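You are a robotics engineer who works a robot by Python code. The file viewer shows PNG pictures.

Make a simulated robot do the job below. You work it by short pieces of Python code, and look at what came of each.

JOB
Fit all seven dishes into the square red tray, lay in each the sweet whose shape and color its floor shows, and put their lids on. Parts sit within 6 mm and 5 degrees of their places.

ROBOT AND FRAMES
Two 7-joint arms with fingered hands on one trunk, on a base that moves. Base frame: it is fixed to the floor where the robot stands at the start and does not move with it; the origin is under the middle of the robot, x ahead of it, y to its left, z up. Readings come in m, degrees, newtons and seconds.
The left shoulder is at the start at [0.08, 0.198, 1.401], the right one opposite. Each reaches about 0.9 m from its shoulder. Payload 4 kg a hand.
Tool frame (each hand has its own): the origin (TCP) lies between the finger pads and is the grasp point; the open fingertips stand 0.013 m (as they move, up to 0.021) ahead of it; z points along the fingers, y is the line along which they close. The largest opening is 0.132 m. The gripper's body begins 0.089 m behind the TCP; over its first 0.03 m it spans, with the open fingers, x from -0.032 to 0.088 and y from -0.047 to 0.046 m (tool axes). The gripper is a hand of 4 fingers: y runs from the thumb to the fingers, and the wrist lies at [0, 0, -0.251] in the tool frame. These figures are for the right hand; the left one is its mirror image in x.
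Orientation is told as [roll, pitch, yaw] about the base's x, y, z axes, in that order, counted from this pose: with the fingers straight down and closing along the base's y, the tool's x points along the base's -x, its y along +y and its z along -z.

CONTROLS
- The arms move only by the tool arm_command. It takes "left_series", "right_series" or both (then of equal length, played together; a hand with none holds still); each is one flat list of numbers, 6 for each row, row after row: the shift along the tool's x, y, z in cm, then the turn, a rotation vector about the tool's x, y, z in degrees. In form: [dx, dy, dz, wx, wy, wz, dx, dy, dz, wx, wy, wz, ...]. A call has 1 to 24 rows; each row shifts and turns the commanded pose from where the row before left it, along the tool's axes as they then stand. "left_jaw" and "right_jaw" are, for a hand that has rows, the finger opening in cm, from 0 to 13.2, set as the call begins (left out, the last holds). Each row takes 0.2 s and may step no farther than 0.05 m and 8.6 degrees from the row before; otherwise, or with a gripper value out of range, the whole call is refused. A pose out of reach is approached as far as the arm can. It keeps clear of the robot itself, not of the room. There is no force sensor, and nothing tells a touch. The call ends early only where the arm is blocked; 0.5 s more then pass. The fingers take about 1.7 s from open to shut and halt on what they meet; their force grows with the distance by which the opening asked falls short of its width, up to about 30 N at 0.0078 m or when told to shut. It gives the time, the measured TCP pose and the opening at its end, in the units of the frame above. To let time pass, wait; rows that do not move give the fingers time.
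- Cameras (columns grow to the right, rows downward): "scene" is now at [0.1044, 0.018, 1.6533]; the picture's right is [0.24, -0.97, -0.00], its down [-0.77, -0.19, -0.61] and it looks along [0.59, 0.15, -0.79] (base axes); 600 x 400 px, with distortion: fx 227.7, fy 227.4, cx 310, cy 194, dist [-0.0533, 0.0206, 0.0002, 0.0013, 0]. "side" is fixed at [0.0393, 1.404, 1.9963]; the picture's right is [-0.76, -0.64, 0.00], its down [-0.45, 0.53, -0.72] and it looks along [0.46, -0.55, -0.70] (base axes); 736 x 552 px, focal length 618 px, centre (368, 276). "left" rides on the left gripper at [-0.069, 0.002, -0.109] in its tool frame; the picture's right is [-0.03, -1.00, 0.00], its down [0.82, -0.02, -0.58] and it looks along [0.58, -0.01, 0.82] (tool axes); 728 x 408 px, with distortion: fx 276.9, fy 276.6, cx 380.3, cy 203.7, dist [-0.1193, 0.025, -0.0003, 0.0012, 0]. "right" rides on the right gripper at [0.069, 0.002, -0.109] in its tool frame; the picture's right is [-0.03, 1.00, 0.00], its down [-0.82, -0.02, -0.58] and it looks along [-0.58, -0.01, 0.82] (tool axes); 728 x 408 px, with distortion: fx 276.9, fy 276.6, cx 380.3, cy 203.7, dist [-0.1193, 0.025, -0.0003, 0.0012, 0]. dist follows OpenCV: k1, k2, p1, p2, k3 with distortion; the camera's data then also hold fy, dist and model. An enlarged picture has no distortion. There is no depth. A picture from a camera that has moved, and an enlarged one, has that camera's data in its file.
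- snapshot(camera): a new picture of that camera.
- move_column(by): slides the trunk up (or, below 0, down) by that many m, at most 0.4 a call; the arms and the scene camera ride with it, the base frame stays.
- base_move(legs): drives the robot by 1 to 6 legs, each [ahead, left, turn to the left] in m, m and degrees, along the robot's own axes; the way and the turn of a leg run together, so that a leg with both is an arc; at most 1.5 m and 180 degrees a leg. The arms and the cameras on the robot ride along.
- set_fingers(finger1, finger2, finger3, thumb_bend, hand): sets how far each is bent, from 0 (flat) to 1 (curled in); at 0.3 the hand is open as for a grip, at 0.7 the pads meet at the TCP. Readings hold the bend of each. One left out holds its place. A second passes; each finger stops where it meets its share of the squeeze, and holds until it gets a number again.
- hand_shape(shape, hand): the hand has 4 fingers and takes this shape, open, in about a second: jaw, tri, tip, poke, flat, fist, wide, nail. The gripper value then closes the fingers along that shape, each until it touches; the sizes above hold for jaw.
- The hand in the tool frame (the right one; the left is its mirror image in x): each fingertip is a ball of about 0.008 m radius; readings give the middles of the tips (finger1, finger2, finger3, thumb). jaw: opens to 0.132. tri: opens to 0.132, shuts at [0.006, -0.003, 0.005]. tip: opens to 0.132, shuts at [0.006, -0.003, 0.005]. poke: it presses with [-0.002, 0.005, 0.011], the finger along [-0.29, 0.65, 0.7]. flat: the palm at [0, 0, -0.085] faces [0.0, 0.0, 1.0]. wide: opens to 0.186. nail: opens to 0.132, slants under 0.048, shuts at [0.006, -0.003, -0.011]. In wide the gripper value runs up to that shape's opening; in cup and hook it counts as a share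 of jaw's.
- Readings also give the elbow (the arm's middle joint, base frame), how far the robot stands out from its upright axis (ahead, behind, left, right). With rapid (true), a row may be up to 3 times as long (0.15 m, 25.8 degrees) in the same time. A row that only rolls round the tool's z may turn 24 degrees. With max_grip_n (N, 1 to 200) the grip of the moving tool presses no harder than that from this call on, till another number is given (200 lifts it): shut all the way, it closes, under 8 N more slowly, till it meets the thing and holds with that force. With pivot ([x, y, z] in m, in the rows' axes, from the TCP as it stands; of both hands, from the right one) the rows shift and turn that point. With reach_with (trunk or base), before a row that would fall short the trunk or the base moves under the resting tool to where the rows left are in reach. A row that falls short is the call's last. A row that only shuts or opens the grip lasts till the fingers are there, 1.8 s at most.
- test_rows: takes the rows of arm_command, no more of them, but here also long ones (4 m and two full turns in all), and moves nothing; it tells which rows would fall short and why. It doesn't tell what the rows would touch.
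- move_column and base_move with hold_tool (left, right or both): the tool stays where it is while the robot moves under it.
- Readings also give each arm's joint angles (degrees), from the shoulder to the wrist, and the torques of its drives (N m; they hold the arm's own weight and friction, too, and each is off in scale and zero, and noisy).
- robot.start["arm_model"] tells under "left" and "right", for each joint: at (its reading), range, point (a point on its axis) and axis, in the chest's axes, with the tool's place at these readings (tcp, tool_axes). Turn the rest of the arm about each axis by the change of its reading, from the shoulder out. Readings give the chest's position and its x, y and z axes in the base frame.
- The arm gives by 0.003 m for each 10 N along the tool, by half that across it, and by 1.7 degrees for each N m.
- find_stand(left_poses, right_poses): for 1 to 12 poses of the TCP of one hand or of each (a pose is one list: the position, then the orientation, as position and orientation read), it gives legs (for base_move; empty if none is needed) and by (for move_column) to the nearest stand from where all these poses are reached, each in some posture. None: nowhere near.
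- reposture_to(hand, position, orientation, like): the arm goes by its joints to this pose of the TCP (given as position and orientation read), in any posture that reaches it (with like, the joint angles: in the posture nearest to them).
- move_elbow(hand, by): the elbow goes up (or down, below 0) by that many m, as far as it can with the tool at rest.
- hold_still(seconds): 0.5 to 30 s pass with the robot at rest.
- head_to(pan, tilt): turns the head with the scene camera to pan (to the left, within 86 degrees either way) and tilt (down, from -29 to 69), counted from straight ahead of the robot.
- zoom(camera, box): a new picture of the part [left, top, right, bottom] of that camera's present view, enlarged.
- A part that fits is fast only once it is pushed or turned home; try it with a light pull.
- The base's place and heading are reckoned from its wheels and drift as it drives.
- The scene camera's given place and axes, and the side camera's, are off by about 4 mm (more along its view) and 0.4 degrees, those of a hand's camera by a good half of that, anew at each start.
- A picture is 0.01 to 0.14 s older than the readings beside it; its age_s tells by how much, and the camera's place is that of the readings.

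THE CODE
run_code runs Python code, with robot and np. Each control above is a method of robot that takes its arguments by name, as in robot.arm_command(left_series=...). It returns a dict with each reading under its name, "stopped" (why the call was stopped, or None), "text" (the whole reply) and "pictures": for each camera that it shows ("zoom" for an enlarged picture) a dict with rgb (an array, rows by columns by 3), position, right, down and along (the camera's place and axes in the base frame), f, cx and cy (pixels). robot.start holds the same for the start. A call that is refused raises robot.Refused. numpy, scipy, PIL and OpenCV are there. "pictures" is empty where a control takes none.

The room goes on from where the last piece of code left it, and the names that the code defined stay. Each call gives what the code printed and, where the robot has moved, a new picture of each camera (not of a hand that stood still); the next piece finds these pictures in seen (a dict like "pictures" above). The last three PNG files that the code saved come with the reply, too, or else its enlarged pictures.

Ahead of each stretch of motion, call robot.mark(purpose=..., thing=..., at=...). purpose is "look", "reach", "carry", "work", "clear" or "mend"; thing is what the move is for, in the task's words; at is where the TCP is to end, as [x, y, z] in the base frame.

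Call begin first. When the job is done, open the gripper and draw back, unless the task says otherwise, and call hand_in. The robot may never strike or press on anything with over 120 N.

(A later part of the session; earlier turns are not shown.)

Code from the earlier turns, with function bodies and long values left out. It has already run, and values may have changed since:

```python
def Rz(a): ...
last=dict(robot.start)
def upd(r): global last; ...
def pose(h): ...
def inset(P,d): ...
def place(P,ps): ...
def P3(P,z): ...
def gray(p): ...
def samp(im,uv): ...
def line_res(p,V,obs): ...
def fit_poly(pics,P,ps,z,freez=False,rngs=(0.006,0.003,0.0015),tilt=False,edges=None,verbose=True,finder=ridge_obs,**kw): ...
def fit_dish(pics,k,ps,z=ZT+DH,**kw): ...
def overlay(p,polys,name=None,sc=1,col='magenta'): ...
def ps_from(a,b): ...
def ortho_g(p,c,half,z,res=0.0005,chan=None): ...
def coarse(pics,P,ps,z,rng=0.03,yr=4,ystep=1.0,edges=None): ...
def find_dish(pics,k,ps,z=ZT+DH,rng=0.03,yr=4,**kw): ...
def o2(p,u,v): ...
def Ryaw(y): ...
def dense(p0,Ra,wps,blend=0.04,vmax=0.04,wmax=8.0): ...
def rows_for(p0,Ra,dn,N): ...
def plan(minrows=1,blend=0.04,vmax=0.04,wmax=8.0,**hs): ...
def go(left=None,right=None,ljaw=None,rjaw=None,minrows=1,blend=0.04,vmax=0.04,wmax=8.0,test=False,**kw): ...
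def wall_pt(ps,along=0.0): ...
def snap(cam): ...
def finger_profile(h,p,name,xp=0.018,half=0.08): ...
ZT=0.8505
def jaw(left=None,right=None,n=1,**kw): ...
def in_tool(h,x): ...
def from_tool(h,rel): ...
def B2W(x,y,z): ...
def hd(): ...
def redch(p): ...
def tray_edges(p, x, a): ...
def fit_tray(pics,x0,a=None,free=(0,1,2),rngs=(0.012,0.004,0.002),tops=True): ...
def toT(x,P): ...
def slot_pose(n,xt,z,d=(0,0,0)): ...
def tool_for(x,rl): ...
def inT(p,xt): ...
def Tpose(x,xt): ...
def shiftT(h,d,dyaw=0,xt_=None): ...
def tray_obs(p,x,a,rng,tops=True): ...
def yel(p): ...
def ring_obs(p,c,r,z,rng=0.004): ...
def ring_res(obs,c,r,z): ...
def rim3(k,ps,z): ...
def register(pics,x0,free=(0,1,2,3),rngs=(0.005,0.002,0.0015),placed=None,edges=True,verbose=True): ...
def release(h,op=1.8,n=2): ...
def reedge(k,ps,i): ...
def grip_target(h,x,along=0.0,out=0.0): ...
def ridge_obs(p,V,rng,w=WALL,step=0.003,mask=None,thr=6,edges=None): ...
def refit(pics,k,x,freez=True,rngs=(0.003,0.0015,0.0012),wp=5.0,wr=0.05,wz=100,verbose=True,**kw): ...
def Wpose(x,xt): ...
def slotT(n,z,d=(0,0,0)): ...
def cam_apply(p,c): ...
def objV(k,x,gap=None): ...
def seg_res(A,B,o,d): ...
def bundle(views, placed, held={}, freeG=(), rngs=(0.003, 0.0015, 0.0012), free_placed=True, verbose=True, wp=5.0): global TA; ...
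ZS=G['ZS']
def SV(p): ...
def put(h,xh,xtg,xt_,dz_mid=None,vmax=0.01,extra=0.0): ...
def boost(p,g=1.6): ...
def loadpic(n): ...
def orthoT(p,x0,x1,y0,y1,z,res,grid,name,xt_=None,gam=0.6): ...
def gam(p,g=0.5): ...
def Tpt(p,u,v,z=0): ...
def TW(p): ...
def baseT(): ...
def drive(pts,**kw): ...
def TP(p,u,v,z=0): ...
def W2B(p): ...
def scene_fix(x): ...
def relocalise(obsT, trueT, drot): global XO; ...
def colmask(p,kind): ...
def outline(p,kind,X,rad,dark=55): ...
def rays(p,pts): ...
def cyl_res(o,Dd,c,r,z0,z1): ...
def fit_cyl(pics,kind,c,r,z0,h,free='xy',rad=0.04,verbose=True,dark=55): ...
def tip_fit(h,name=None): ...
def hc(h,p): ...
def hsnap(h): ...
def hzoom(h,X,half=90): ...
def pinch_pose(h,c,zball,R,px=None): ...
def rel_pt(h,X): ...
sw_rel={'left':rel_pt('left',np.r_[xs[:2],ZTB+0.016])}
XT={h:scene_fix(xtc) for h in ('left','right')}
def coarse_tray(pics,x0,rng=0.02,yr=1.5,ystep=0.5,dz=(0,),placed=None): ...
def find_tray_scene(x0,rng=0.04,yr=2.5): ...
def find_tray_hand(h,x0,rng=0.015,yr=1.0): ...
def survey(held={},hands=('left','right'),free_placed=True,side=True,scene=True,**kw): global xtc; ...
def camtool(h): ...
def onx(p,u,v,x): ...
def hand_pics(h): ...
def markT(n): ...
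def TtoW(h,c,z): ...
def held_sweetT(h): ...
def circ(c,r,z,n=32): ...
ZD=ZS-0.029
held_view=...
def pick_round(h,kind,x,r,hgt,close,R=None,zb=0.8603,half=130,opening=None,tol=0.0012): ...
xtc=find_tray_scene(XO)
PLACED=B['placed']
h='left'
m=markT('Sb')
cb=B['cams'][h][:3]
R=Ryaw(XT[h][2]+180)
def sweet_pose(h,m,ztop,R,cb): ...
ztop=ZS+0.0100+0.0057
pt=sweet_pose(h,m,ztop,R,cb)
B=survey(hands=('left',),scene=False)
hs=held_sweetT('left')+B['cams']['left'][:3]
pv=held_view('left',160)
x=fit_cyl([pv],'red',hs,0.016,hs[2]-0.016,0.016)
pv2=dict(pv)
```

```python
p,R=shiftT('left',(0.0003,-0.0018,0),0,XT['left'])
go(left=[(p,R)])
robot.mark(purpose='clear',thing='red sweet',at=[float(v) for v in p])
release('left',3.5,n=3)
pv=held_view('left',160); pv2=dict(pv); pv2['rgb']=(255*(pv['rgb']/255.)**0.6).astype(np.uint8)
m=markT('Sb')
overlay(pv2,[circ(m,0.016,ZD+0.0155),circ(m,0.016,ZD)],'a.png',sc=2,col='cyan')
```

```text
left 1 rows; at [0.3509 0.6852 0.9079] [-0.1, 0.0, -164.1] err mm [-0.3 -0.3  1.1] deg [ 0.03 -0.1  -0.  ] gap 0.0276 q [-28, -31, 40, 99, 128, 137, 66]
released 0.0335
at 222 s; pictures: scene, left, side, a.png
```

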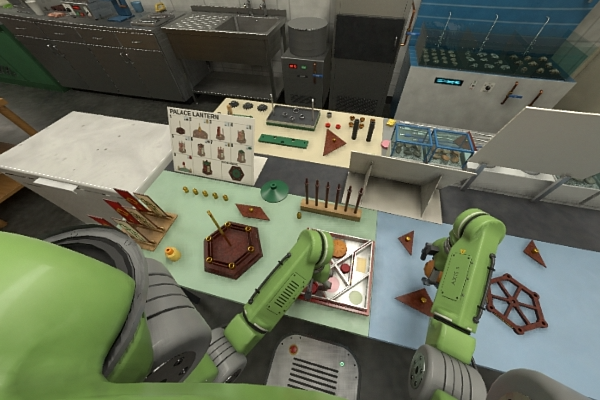

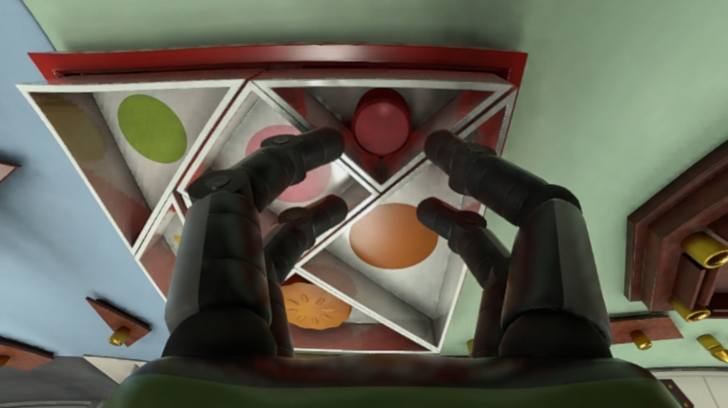

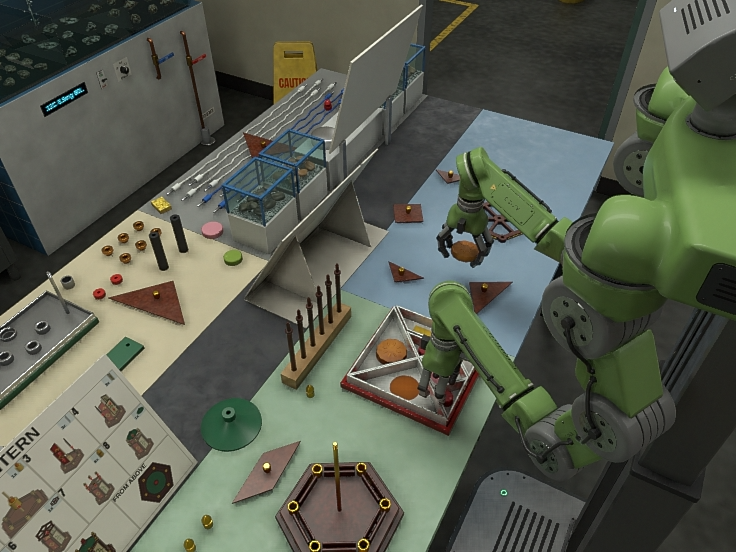

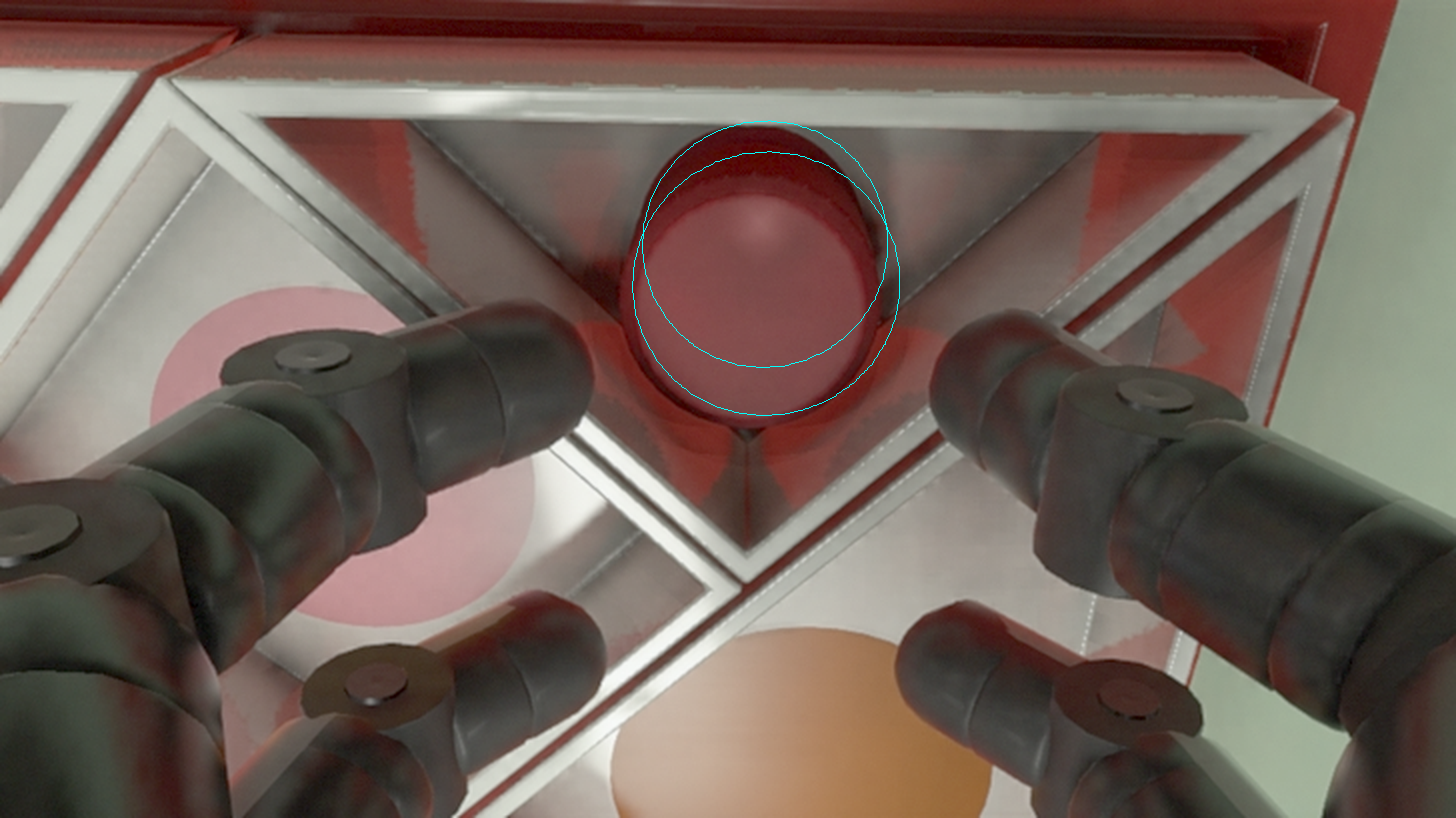

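```python
XO=np.r_[XT['left'][:3],ZT]; XT['right']=XT['left'].copy(); print(baseT())
p,R=pose('left'); pr,Rr=pose('right')
pl=TtoW('left',(-0.07,0.235),1.01)
m=markT('Lleft'); print(m)
Rr2=Ryaw(XT['right'][2]+90)
pt=sweet_pose('right',m+[0,-0.001],0.935,Rr2,np.zeros(3))
L=[(p+[0,0,0.05],R),(pl,R)]
robot.mark(purpose='carry',thing='mooncake to the left large dish',at=[float(v) for v in pt[0]])
Rw=[(TtoW('right',(0.0,-0.05),0.97),Rr2),(pt[0],Rr2)]
t=go(left=L,right=Rw,test=True)
R_=plan(1,0.04,0.04,8.0,left=L,right=Rw); print({h:np.linalg.norm(r[:,:3],axis=1).round(1) for h,r in R_.items()})
```

```text
[-0.3991 -0.0061 -0.6569]
[0.0001 0.0702]
12 rows; left hand would fall short: row 11, 12 (row 11: the arm would meet the robot's body; short by 0.016 m and 0.0 degrees; no clear posture reaches the last pose from here; it does with the base 0.071 m ahead and 0.071 to the left; it does with the tool turned by [14.0, 4.0, 0.0] degrees about the base axes; with reach_with the robot looks for a place from which the rows are in reach)
left fingertips at the last pose, as now bent (base frame): [[0.298, 0.826, 1.006], [0.332, 0.835, 1.006], [0.318, 0.884, 1.005], [0.283, 0.875, 1.004]]
right fingertips at the last pose, as now bent (base frame): [[0.38, 0.705, 0.933], [0.375, 0.741, 0.935], [0.442, 0.76, 0.935], [0.459, 0.726, 0.935]]
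{'left': array([0.7, 1.7, 2.2, 2.2, 2.2, 2.2, 2.2, 2.2, 2.2, 2.2, 1.7, 0.7]), 'right': array([1.1, 2.8, 3.8, 3.8, 3.8, 3.8, 3.8, 3.8, 3.8, 3.8, 2.8, 1.1])}
at 222 s; pictures: scene, side
```

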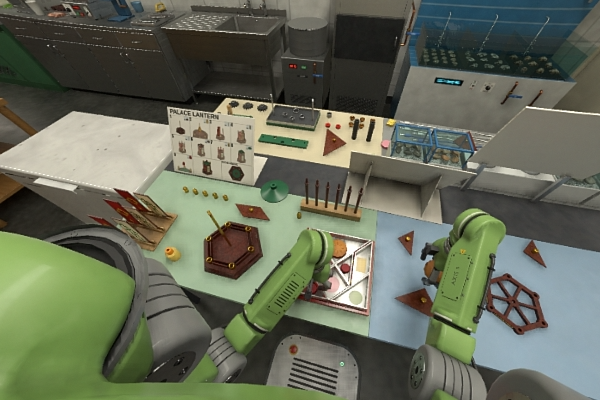

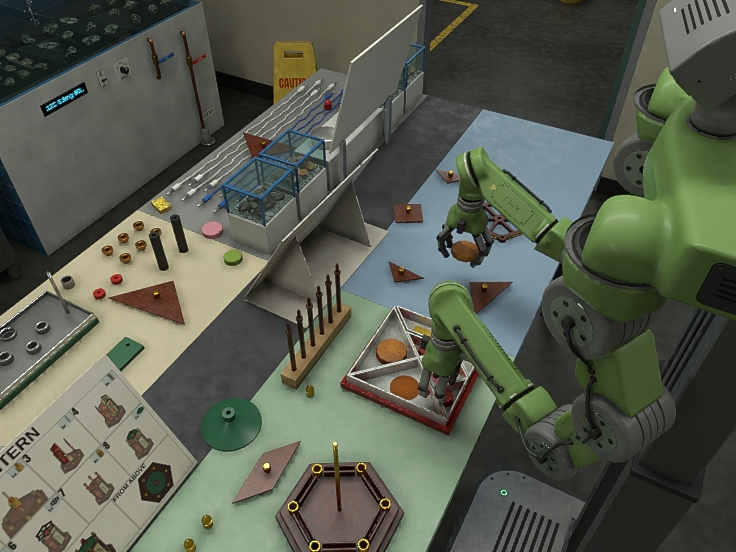

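```python
pl=TtoW('left',(-0.015,0.24),1.01)
L=[(p+[0,0,0.05],R),(pl,R)]
t=go(left=L,right=Rw,test=True)
if 'fall short' not in t['text']:
    go(left=L,right=Rw)
    XT['right']=find_tray_hand('right',XT['left'])
    B=survey(hands=('right',))
    hs=held_sweetT('right')+B['cams']['right'][:3]; print('held',hs,markT('Lleft'))
    pv=held_view('right',180); pv2=dict(pv); pv2['rgb']=(255*(pv['rgb']/255.)**0.7).astype(np.uint8)
    overlay(pv2,[circ(hs,0.034,hs[2]-0.001),circ(markT('Lleft'),0.034,ZD)]+[B['V'][n] for n in PLACED],'a.png',sc=2,col='cyan')
```

```text
12 rows; every row is in reach
left fingertips at the last pose, as now bent (base frame): [[0.349, 0.846, 1.006], [0.384, 0.855, 1.006], [0.37, 0.904, 1.005], [0.335, 0.895, 1.004]]
right fingertips at the last pose, as now bent (base frame): [[0.38, 0.705, 0.933], [0.375, 0.741, 0.935], [0.442, 0.76, 0.935], [0.459, 0.726, 0.935]]
left 12 rows; at [0.3587 0.8569 1.0057] [0.0, 0.0, -164.1] err mm [ -1.2 -18.4  -5.6] deg [-0.1  -0.03  0.  ] gap 0.0337 q [6, -42, 75, 83, 112, 157, 17]
right 12 rows; at [0.4185 0.7219 0.9409] [0.1, 0.1, 105.4] err mm [  4.  -11.7   3.3] deg [-0.12  0.07 -0.5 ] gap 0.0627 q [-42, -3, 41, 70, 126, 141, -13]
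reg [ 0.4383  0.6477 15.8811  0.8517] {'edge': (0, 0), 'ring': (0, 0), 'Lfar': (62, 62), 'M': (0, 0), 'Q': (34, 34), 'Si': (0, 0), 'Lleft': (73, 90), 'P': (0, 0), 'Sb': (39, 44)}
  side [-1.06 -1.23  2.32  0.1  -0.    0.05] edge 22/22, Lfar 19/20, M 41/41, Q 7/7, Si 4/6, Lleft 48/49, P 14/14, Sb 39/39
  scene [-0.64  0.2  -4.08  0.01 -0.15 -0.07] edge 80/80, Lfar 34/35, M 13/14, Q 31/31, Si 1/2, Lleft 47/49, P 44/45, Sb 56/56
  right [-0.31 -0.28 -0.45  0.07 -0.09  0.03] Lfar 64/65, Q 34/34, Lleft 82/84, Sb 42/46
  Lfar off mm/deg [0.41 2.35 0.19]
  M off mm/deg [ 0.45  0.29 -0.16]
  Q off mm/deg [ 0.55 -0.01  0.02]
  Si off mm/deg [ 0.98  3.74 -0.11]
  Lleft off mm/deg [ 0.07 -0.02  0.26]
  P off mm/deg [ 0.3  -0.36  0.36]
  Sb off mm/deg [ 0.85 -1.22  0.47]
held [0.0022 0.057  0.938 ] [0.0001 0.0702]
at 226 s; pictures: scene, right, left, side, a.png
```

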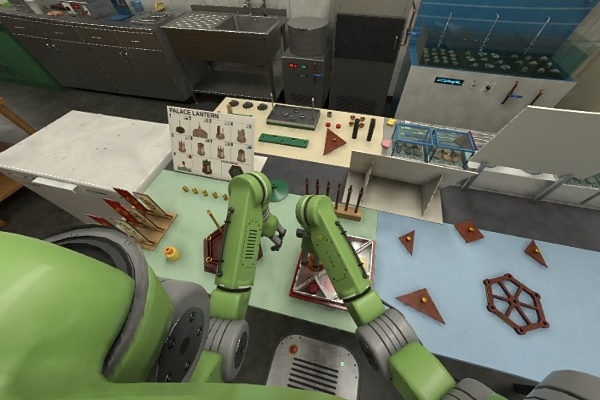

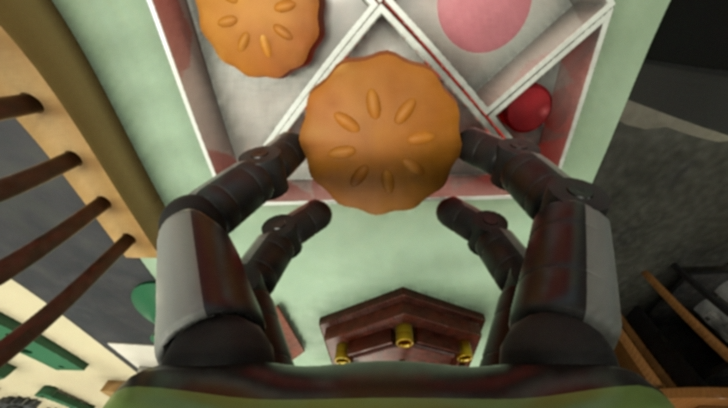

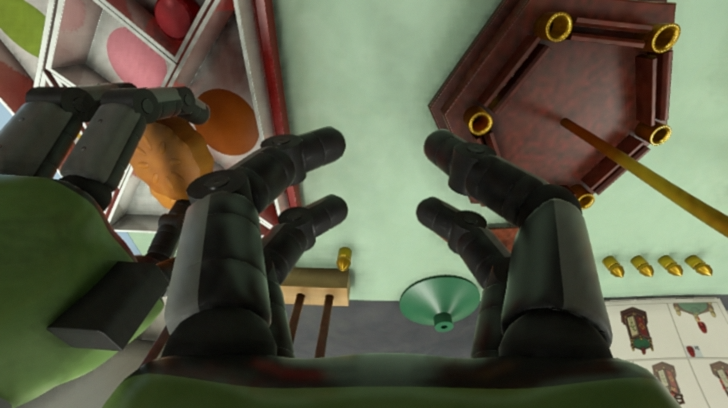

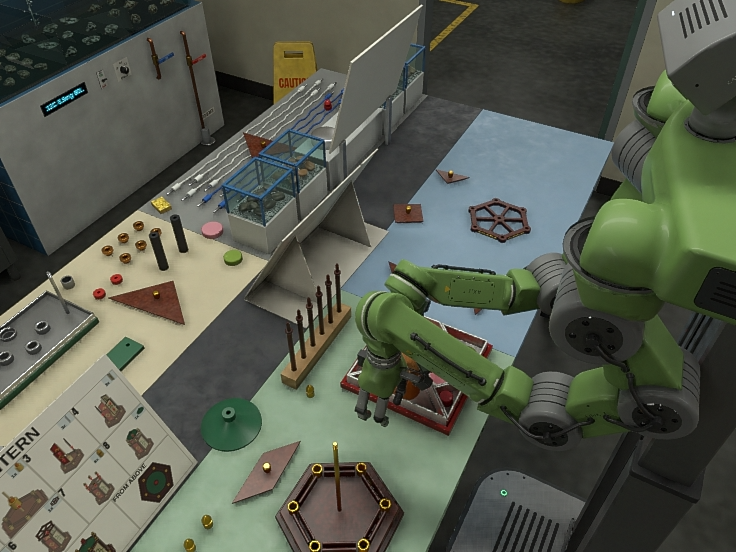

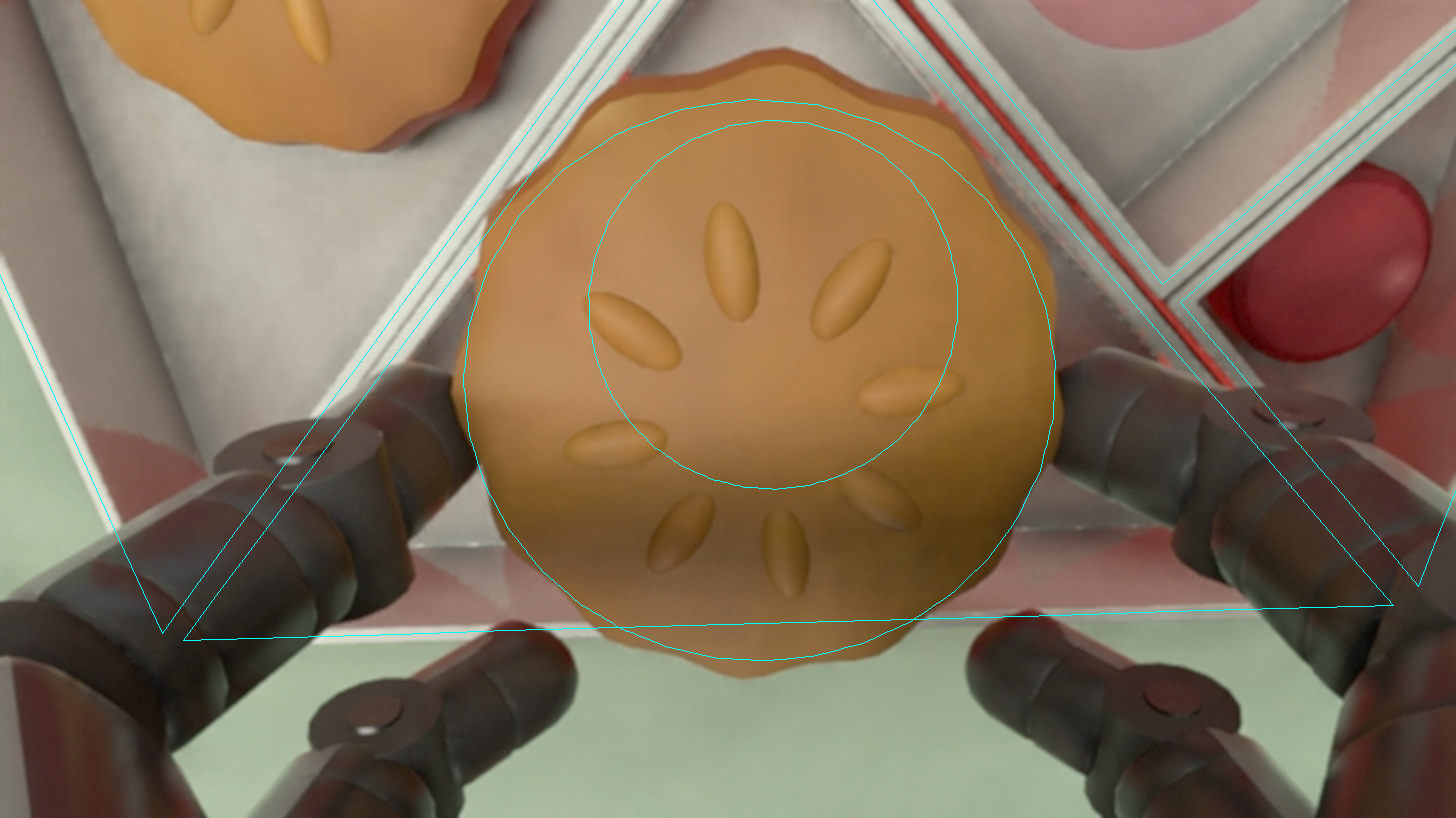

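```python
print(last['text'][:900])
p,R=pose('right'); X=p+R@sw_rel['right']
q=hzoom('left',X,110); q['rgb']=(255*(q['rgb']/255.)**0.6).astype(np.uint8)
overlay(q,[circ(X,0.035,X[2]),circ(X,0.035,X[2]-0.016)],'a.png',sc=2,col='cyan')
```

```text
time_s: 225.6
left_position: [0.3587, 0.8569, 1.0057]
left_orientation: [0.0, 0.0, -164.1]
left_finger_gap: 0.0337
left_shape: jaw
left_bend: [0.6, 0.59, 0.59, 0.6]
left_fingertips: [[-0.0176, 0.0245, 0.0055], [0.0182, 0.0269, 0.0045], [0.0172, -0.025, 0.0053], [-0.018, -0.0258, 0.0061]]
left_joint angles: [6.4, -42.2, 74.8, 83.4, 112.4, 156.6, 16.6]
left_joint torques: [0.1, 3.22, 11.39, 5.62, 0.09, -0.25, 0.17]
left_elbow: [0.0895, 0.7462, 1.1556]
left hand out of reach, approached as far as the arm can: row 11 (row 11: the arm would meet the robot's body; short by 0.012 m and 0.0 degrees)
right_position: [0.4185, 0.7219, 0.9409]
right_orientation: [0.1, 0.1, 105.4]
right_finger_gap: 0.0627
right_shape: jaw
right_bend: [0.51, 0.54, 0.54, 0.49]
right_fingertips: [[0.0182, 0.0399, 0.0063], [-0.018, 0.0354, 0.0052], [-0.0179, -0.0353, 0.0054], [0.0195, -0.0415, 0.0048]]
right_joint angles
at 226 s; pictures: a.png
```

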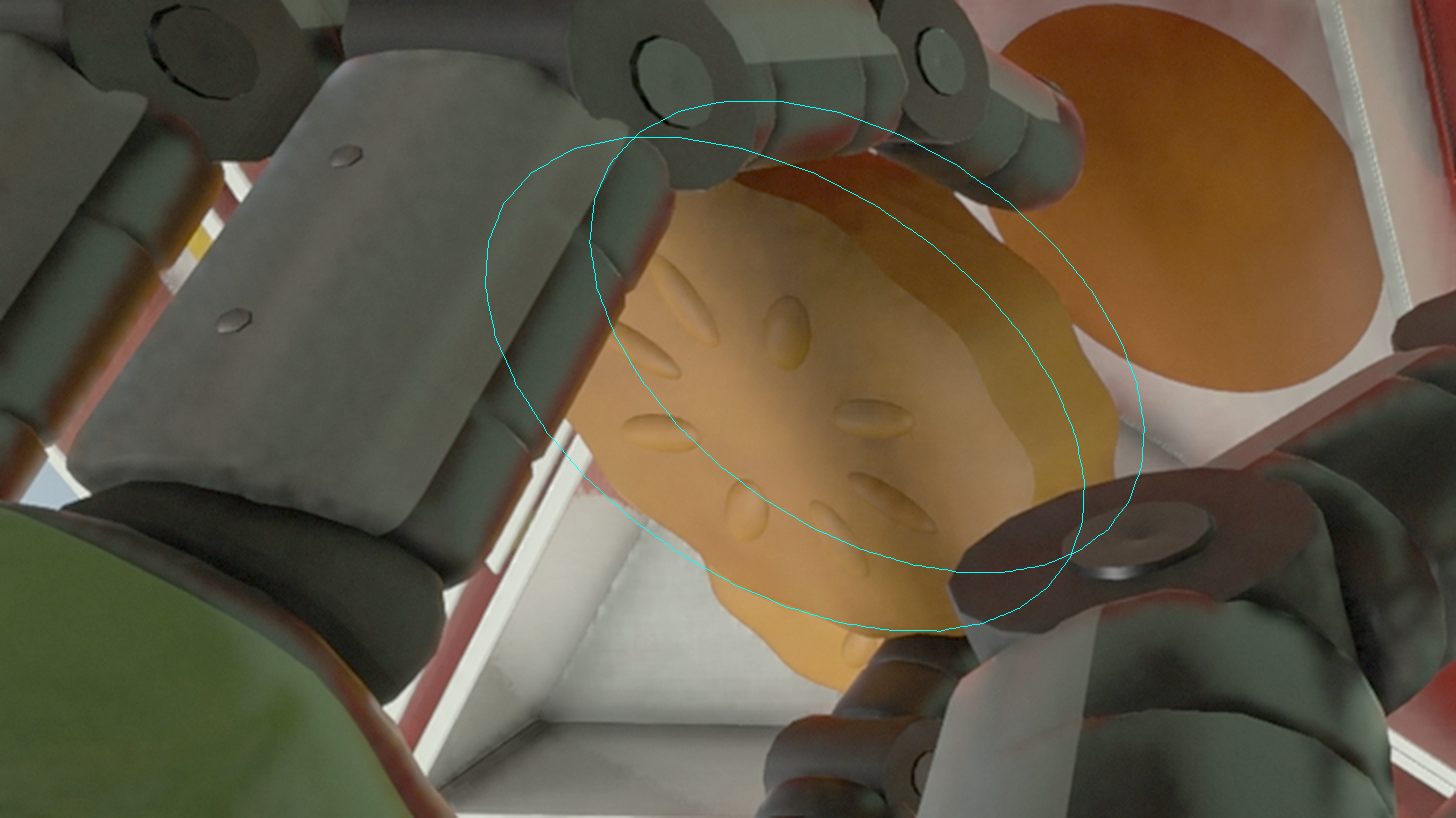

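```python
h='right'; m=markT('Lleft')+[0,-0.0015]; cb=B['cams'][h][:3]
Rr2=Ryaw(XT[h][2]+90)
pt=sweet_pose(h,m,ZS+0.016,Rr2,cb)
robot.mark(purpose='carry',thing='mooncake into the left large dish',at=[float(v) for v in pt[0]-[0,0,0.018]])
go(right=[(pt[0]+[0,0,0.02],Rr2,0.02),(pt[0],Rr2,0.015)],blend=0.01)
B=survey(hands=('right',),scene=False,side=False,free_placed=False)
hs=held_sweetT('right')+B['cams']['right'][:3]; print('held',hs,markT('Lleft'))
def tipsT(h): 
    p,R=pose(h); X=p+np.array(last[h+'_fingertips'])@R.T
    return np.array([np.r_[toT(XT[h],x),x[2]-XT[h][3]+ZT] for x in X])+B['cams'][h][:3]
print(tipsT('right').round(4))
pv=held_view('right',200); pv2=dict(pv); pv2['rgb']=(255*(pv['rgb']/255.)**0.7).astype(np.uint8)
overlay(pv2,[circ(hs,0.035,hs[2]-0.001),circ(markT('Lleft'),0.035,ZD)]+[B['V'][n] for n in PLACED],'a.png',sc=2,col='cyan')
```

```text
right 4 rows; at [0.4128 0.7344 0.91  ] [-0.1, -0.4, 106.5] err mm [-0.3  1.8  1.6] deg [0.41 0.02 0.61] gap 0.0627 q [-43, 0, 34, 70, 132, 132, -6]
  right [-0.83  0.19 -0.21 -0.12 -0.23 -0.09] Lfar 65/67, Q 28/28, Lleft 76/78, Sb 42/44
  Lfar off mm/deg [0.45 2.27 0.19]
  M off mm/deg [ 0.36  0.27 -0.18]
  Q off mm/deg [0.36 0.05 0.06]
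  Si off mm/deg [ 1.13  2.64 -0.03]
  Lleft off mm/deg [-0.04 -0.08  0.21]
  P off mm/deg [ 0.03 -0.42  0.36]
  Sb off mm/deg [ 0.79 -1.25  0.41]
held [-0.0003  0.07    0.9075] [0.0001 0.0702]
[[-0.0416  0.0708  0.9024]
 [-0.0377  0.107   0.9037]
 [ 0.033   0.108   0.9037]
 [ 0.0398  0.0707  0.904 ]]
at 227 s; pictures: scene, right, side, a.png
```

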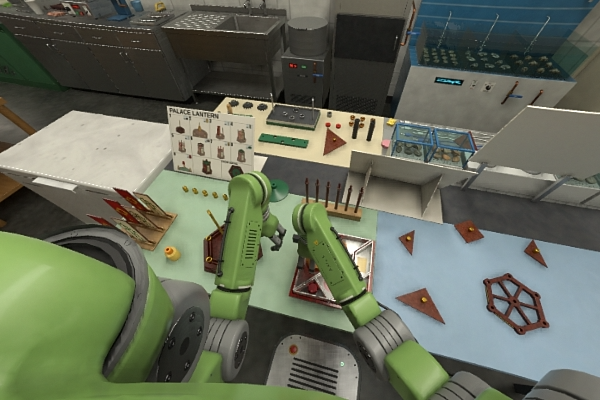

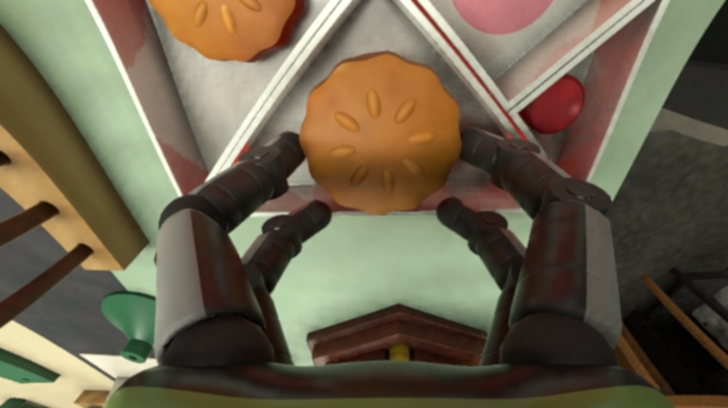

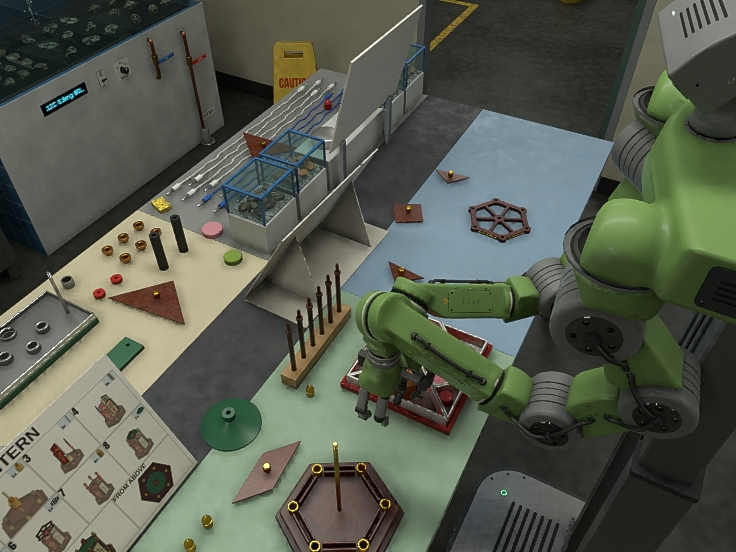

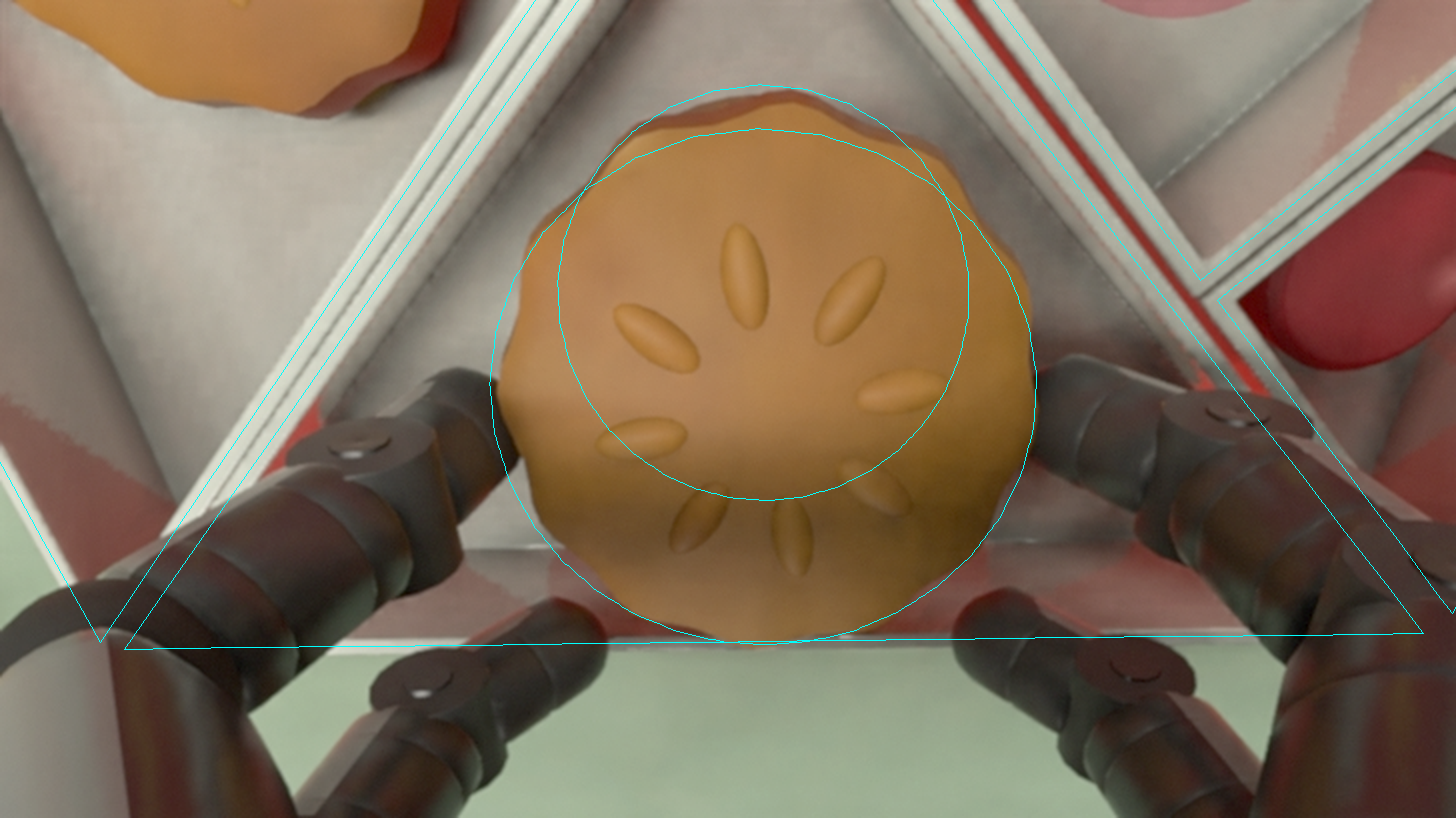

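```python
p,R=shiftT('right',(0.0006,-0.0012,-0.0185),-0.4,XT['right'])
go(right=[(p,R,0.01)],blend=0.003)
print(tipsT('right').round(4))
robot.mark(purpose='clear',thing='mooncake',at=[float(v) for v in p])
release('right',7.2,n=3)
B=survey(hands=('right',),scene=False,side=False)
m=markT('Lleft')
pv=held_view('right',200); pv2=dict(pv); pv2['rgb']=(255*(pv['rgb']/255.)**0.7).astype(np.uint8)
overlay(pv2,[circ(m,0.035,ZD+0.0155),circ(m,0.035,ZD)]+[B['V'][n] for n in PLACED],'a.png',sc=2,col='cyan')
print(tipsT('right').round(4))
```

```text
right 2 rows; at [0.4119 0.7321 0.8915] [0.0, -0.2, 105.9] err mm [-1.8 -1.3 -0. ] deg [-0.22  0.04 -0.2 ] gap 0.0627 q [-43, 1, 31, 70, 135, 128, -3]
[[-0.0433  0.0692  0.884 ]
 [-0.039   0.1054  0.8852]
 [ 0.0317  0.1056  0.885 ]
 [ 0.0381  0.0682  0.8855]]
released 0.0722
  right [-0.28  0.09 -0.21 -0.05 -0.06 -0.11] Lfar 50/51, Q 28/28, Lleft 57/58, Sb 36/36
  Lfar off mm/deg [0.28 2.25 0.26]
  M off mm/deg [ 0.36  0.27 -0.18]
  Q off mm/deg [0.56 0.1  0.08]
  Si off mm/deg [ 1.13  2.64 -0.03]
  Lleft off mm/deg [ 0.05 -0.07  0.31]
  P off mm/deg [ 0.03 -0.42  0.36]
  Sb off mm/deg [ 0.69 -1.29  0.4 ]
[[-0.0471  0.0688  0.8861]
 [-0.0469  0.1058  0.8869]
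 [ 0.0404  0.1059  0.8873]
 [ 0.041   0.0693  0.8868]]
at 230 s; pictures: scene, right, side, a.png
```

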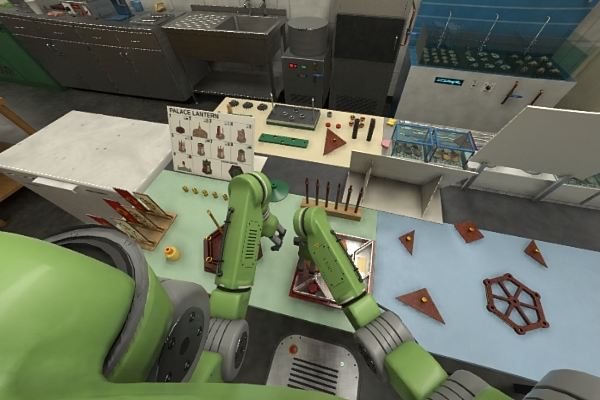

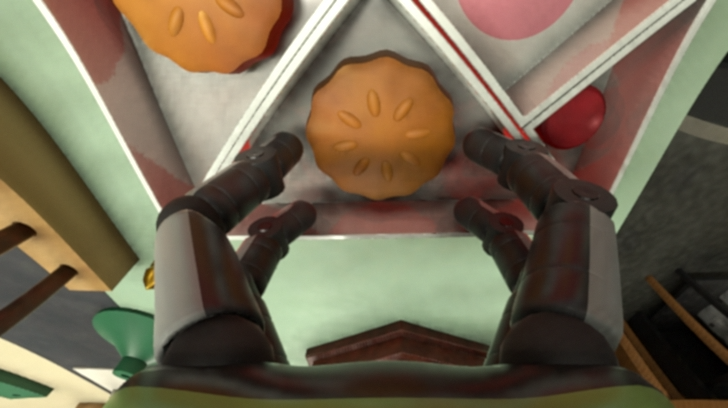

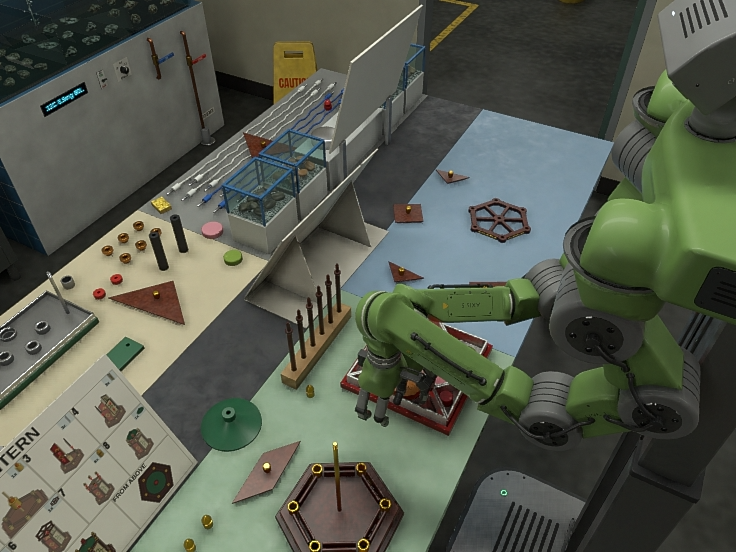

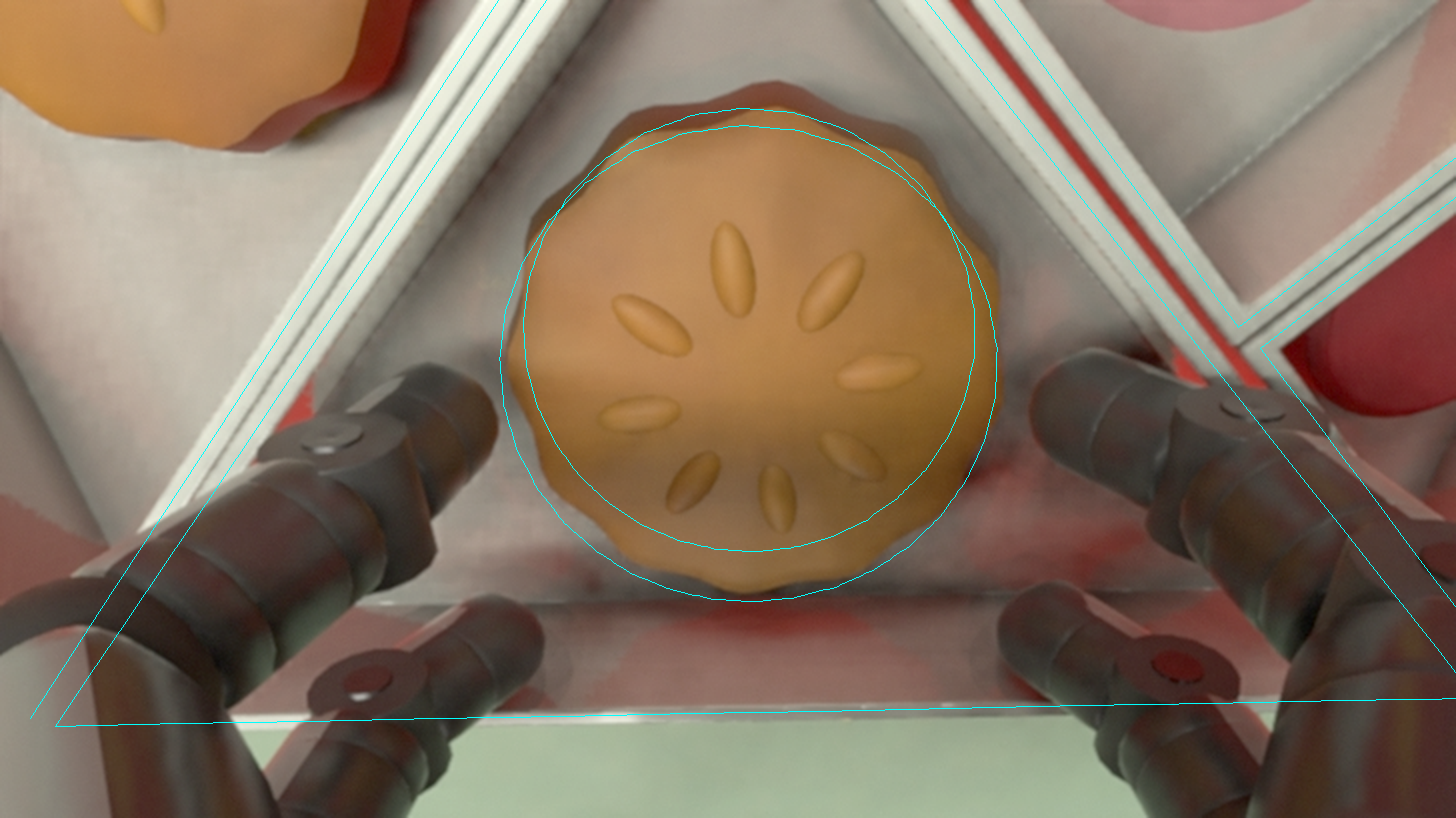

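```python
PLACED=B['placed']
p,R=pose('right'); pl,Rl=pose('left')
Rw=[(p+[0.001,0,0.06],R,0.03),(B2W(0.39,-0.16,1.0),Ryaw(hd()))]
L=[(B2W(0.385,0.17,1.0),Ryaw(hd()+180))]
robot.mark(purpose='clear',thing='mooncake',at=[float(v) for v in Rw[-1][0]])
t=go(right=Rw,test=True)
# left waits for the first rows so that the hands keep apart
RR_=plan(1,0.04,0.04,8.0,right=Rw)['right']; LL_=plan(1,0.04,0.04,8.0,left=L)['left']
N=len(RR_); LL2=np.zeros((N,6)); LL2[N-len(LL_):]=LL_
a=dict(left_series=[float(x) for x in LL2.ravel()],right_series=[float(x) for x in RR_.ravel()])
t=robot.test_rows(**a); print(t['text'][:400])
if 'fall short' not in t['text']:
    upd(robot.arm_command(**a,left_jaw=8.0))
    print(W2B(pose('left')[0]),pose('left')[0][2],W2B(pose('right')[0]),pose('right')[0][2],last['left_orientation'],last['right_orientation'],last['left_joint angles'],last['right_joint angles'])
    B=survey(hands=())
    p=B['views']['scene'][0]
    overlay(p,[circ(markT(n),r,ZD+0.0155) for n,r in (('Sb',.016),('Si',.016),('Lleft',.035),('Lfar',.035))],'a.png',sc=2,col='cyan')
```

```text
16 rows; every row is in reach
right fingertips at the last pose, as now bent (base frame): [[0.447, 0.521, 0.993], [0.482, 0.531, 0.995], [0.505, 0.446, 0.994], [0.469, 0.436, 0.994]]
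every row is in reach
left fingertips at the last pose, as now bent (base frame): [[0.374, 0.771, 0.994], [0.409, 0.779, 0.994], [0.396, 0.829, 0.994], [0.361, 0.82, 0.993]]
right fingertips at the last pose, as now bent (base frame): [[0.447, 0.521, 0.993], [0.482, 0.531, 0.995], [0.505, 0.446, 0.994], [0.469, 0.436, 0.994]]
[0.385  0.1714] 0.9991 [ 0.3904 -0.1584] 0.9997 [0.0, -0.2, -164.6] [0.2, -0.4, 15.4] [-5.0, -37.3, 69.6, 84.2, 111.2, 158.2, 26.3] [-6.9, -32.7, 63.9, 87.5, 104.9, 165.0, 21.5]
  side [-1.37 -1.17  2.47  0.1  -0.    0.06] edge 32/32, Lfar 35/36, M 8/9, Q 34/35, Si 0/1, Lleft 91/91, P 2/4, Sb 55/55
  scene [-1.94 -1.75 -4.19  0.13 -0.23 -0.03] edge 76/76, ring 2/5, Lfar 115/115, M 62/62, Q 65/65, Si 51/53, Lleft 104/106, P 54/54, Sb 56/56
  Lfar off mm/deg [0.49 2.34 0.24]
  M off mm/deg [ 0.58  0.23 -0.12]
  Q off mm/deg [ 0.52 -0.    0.03]
  Si off mm/deg [1.29 2.69 0.  ]
  Lleft off mm/deg [-0.06 -0.08  0.28]
  P off mm/deg [ 0.35 -0.36  0.47]
  Sb off mm/deg [ 0.83 -1.33  0.47]
at 234 s; pictures: scene, right, left, side, a.png
```

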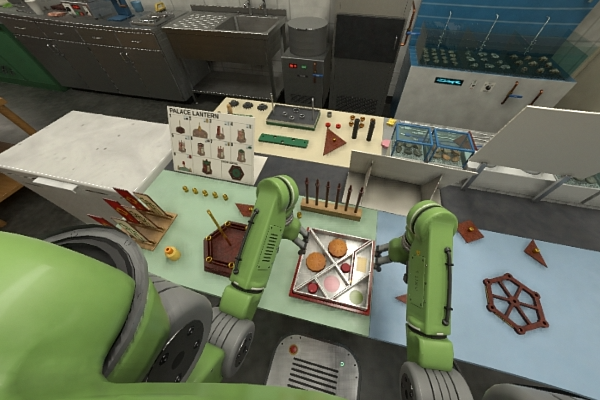

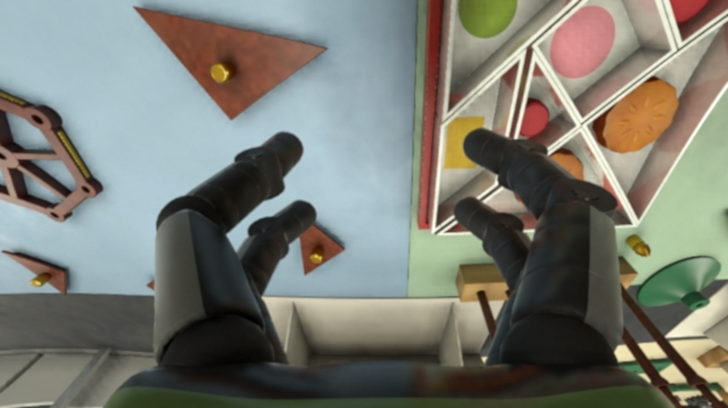

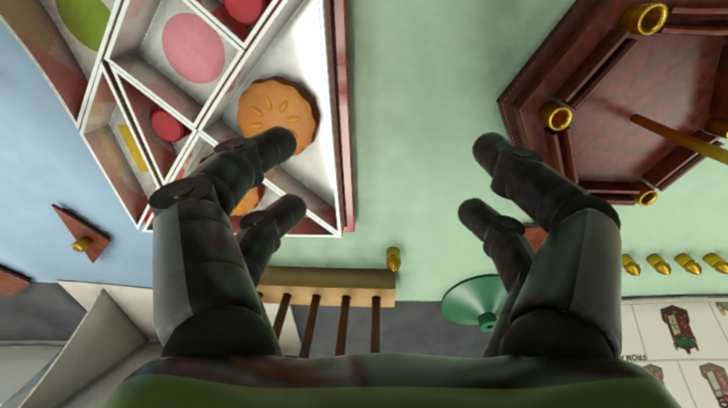

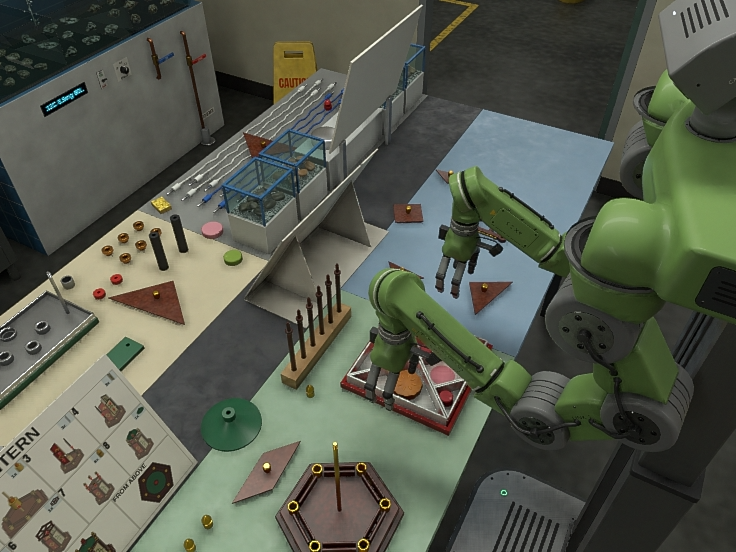

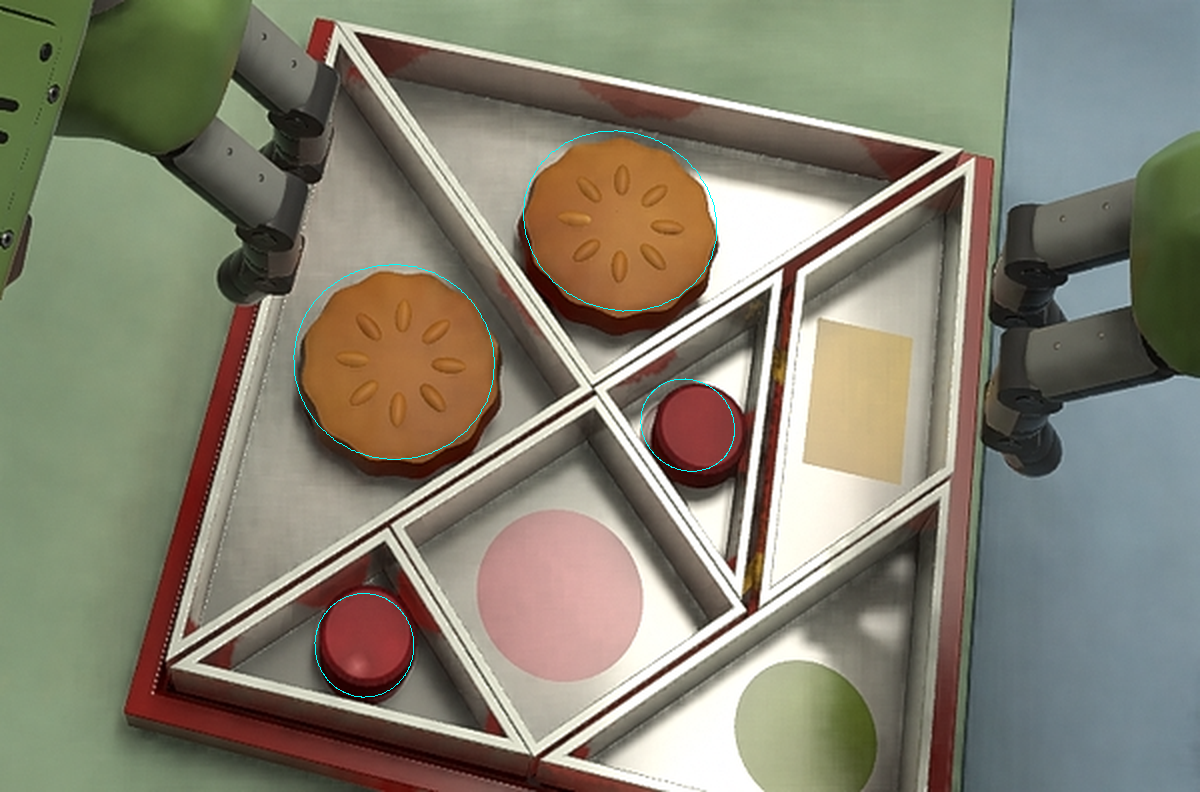

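```python
XO=np.r_[(XT['left'][:3]+XT['right'][:3])/2,ZT]; print(baseT())
robot.mark(purpose='reach',thing='pink and green sweets on the far side of the table',at=[float(v) for v in np.r_[TW((0.716,-0.16,0))[:2],0.86]])
drive([(-0.56,-1.485,0)])
p=snap('scene')
def sceneT(p):
    q=dict(p); q['position']=p['position']+np.r_[Rz(hd())@np.array([-0.0035,0.008]),0]; return inT(q,XO)
TAB=np.array([[-0.185,-1.171,0.849],[0.98,-1.172,0.849],[0.98,0.5,0.849],[-0.185,0.5,0.849]])
q=sceneT(p); overlay(q,[TAB],'a.png',sc=2)
```

```text
[-0.3978 -0.0066 -0.561 ]
legs [[-0.155, -1.479, 0.561]]
at T [-0.56  -1.473  0.511] t 241.5 [0.448, 0.275, 0.275, 0.276]
at 241 s; pictures: scene, right, left, side, a.png
```

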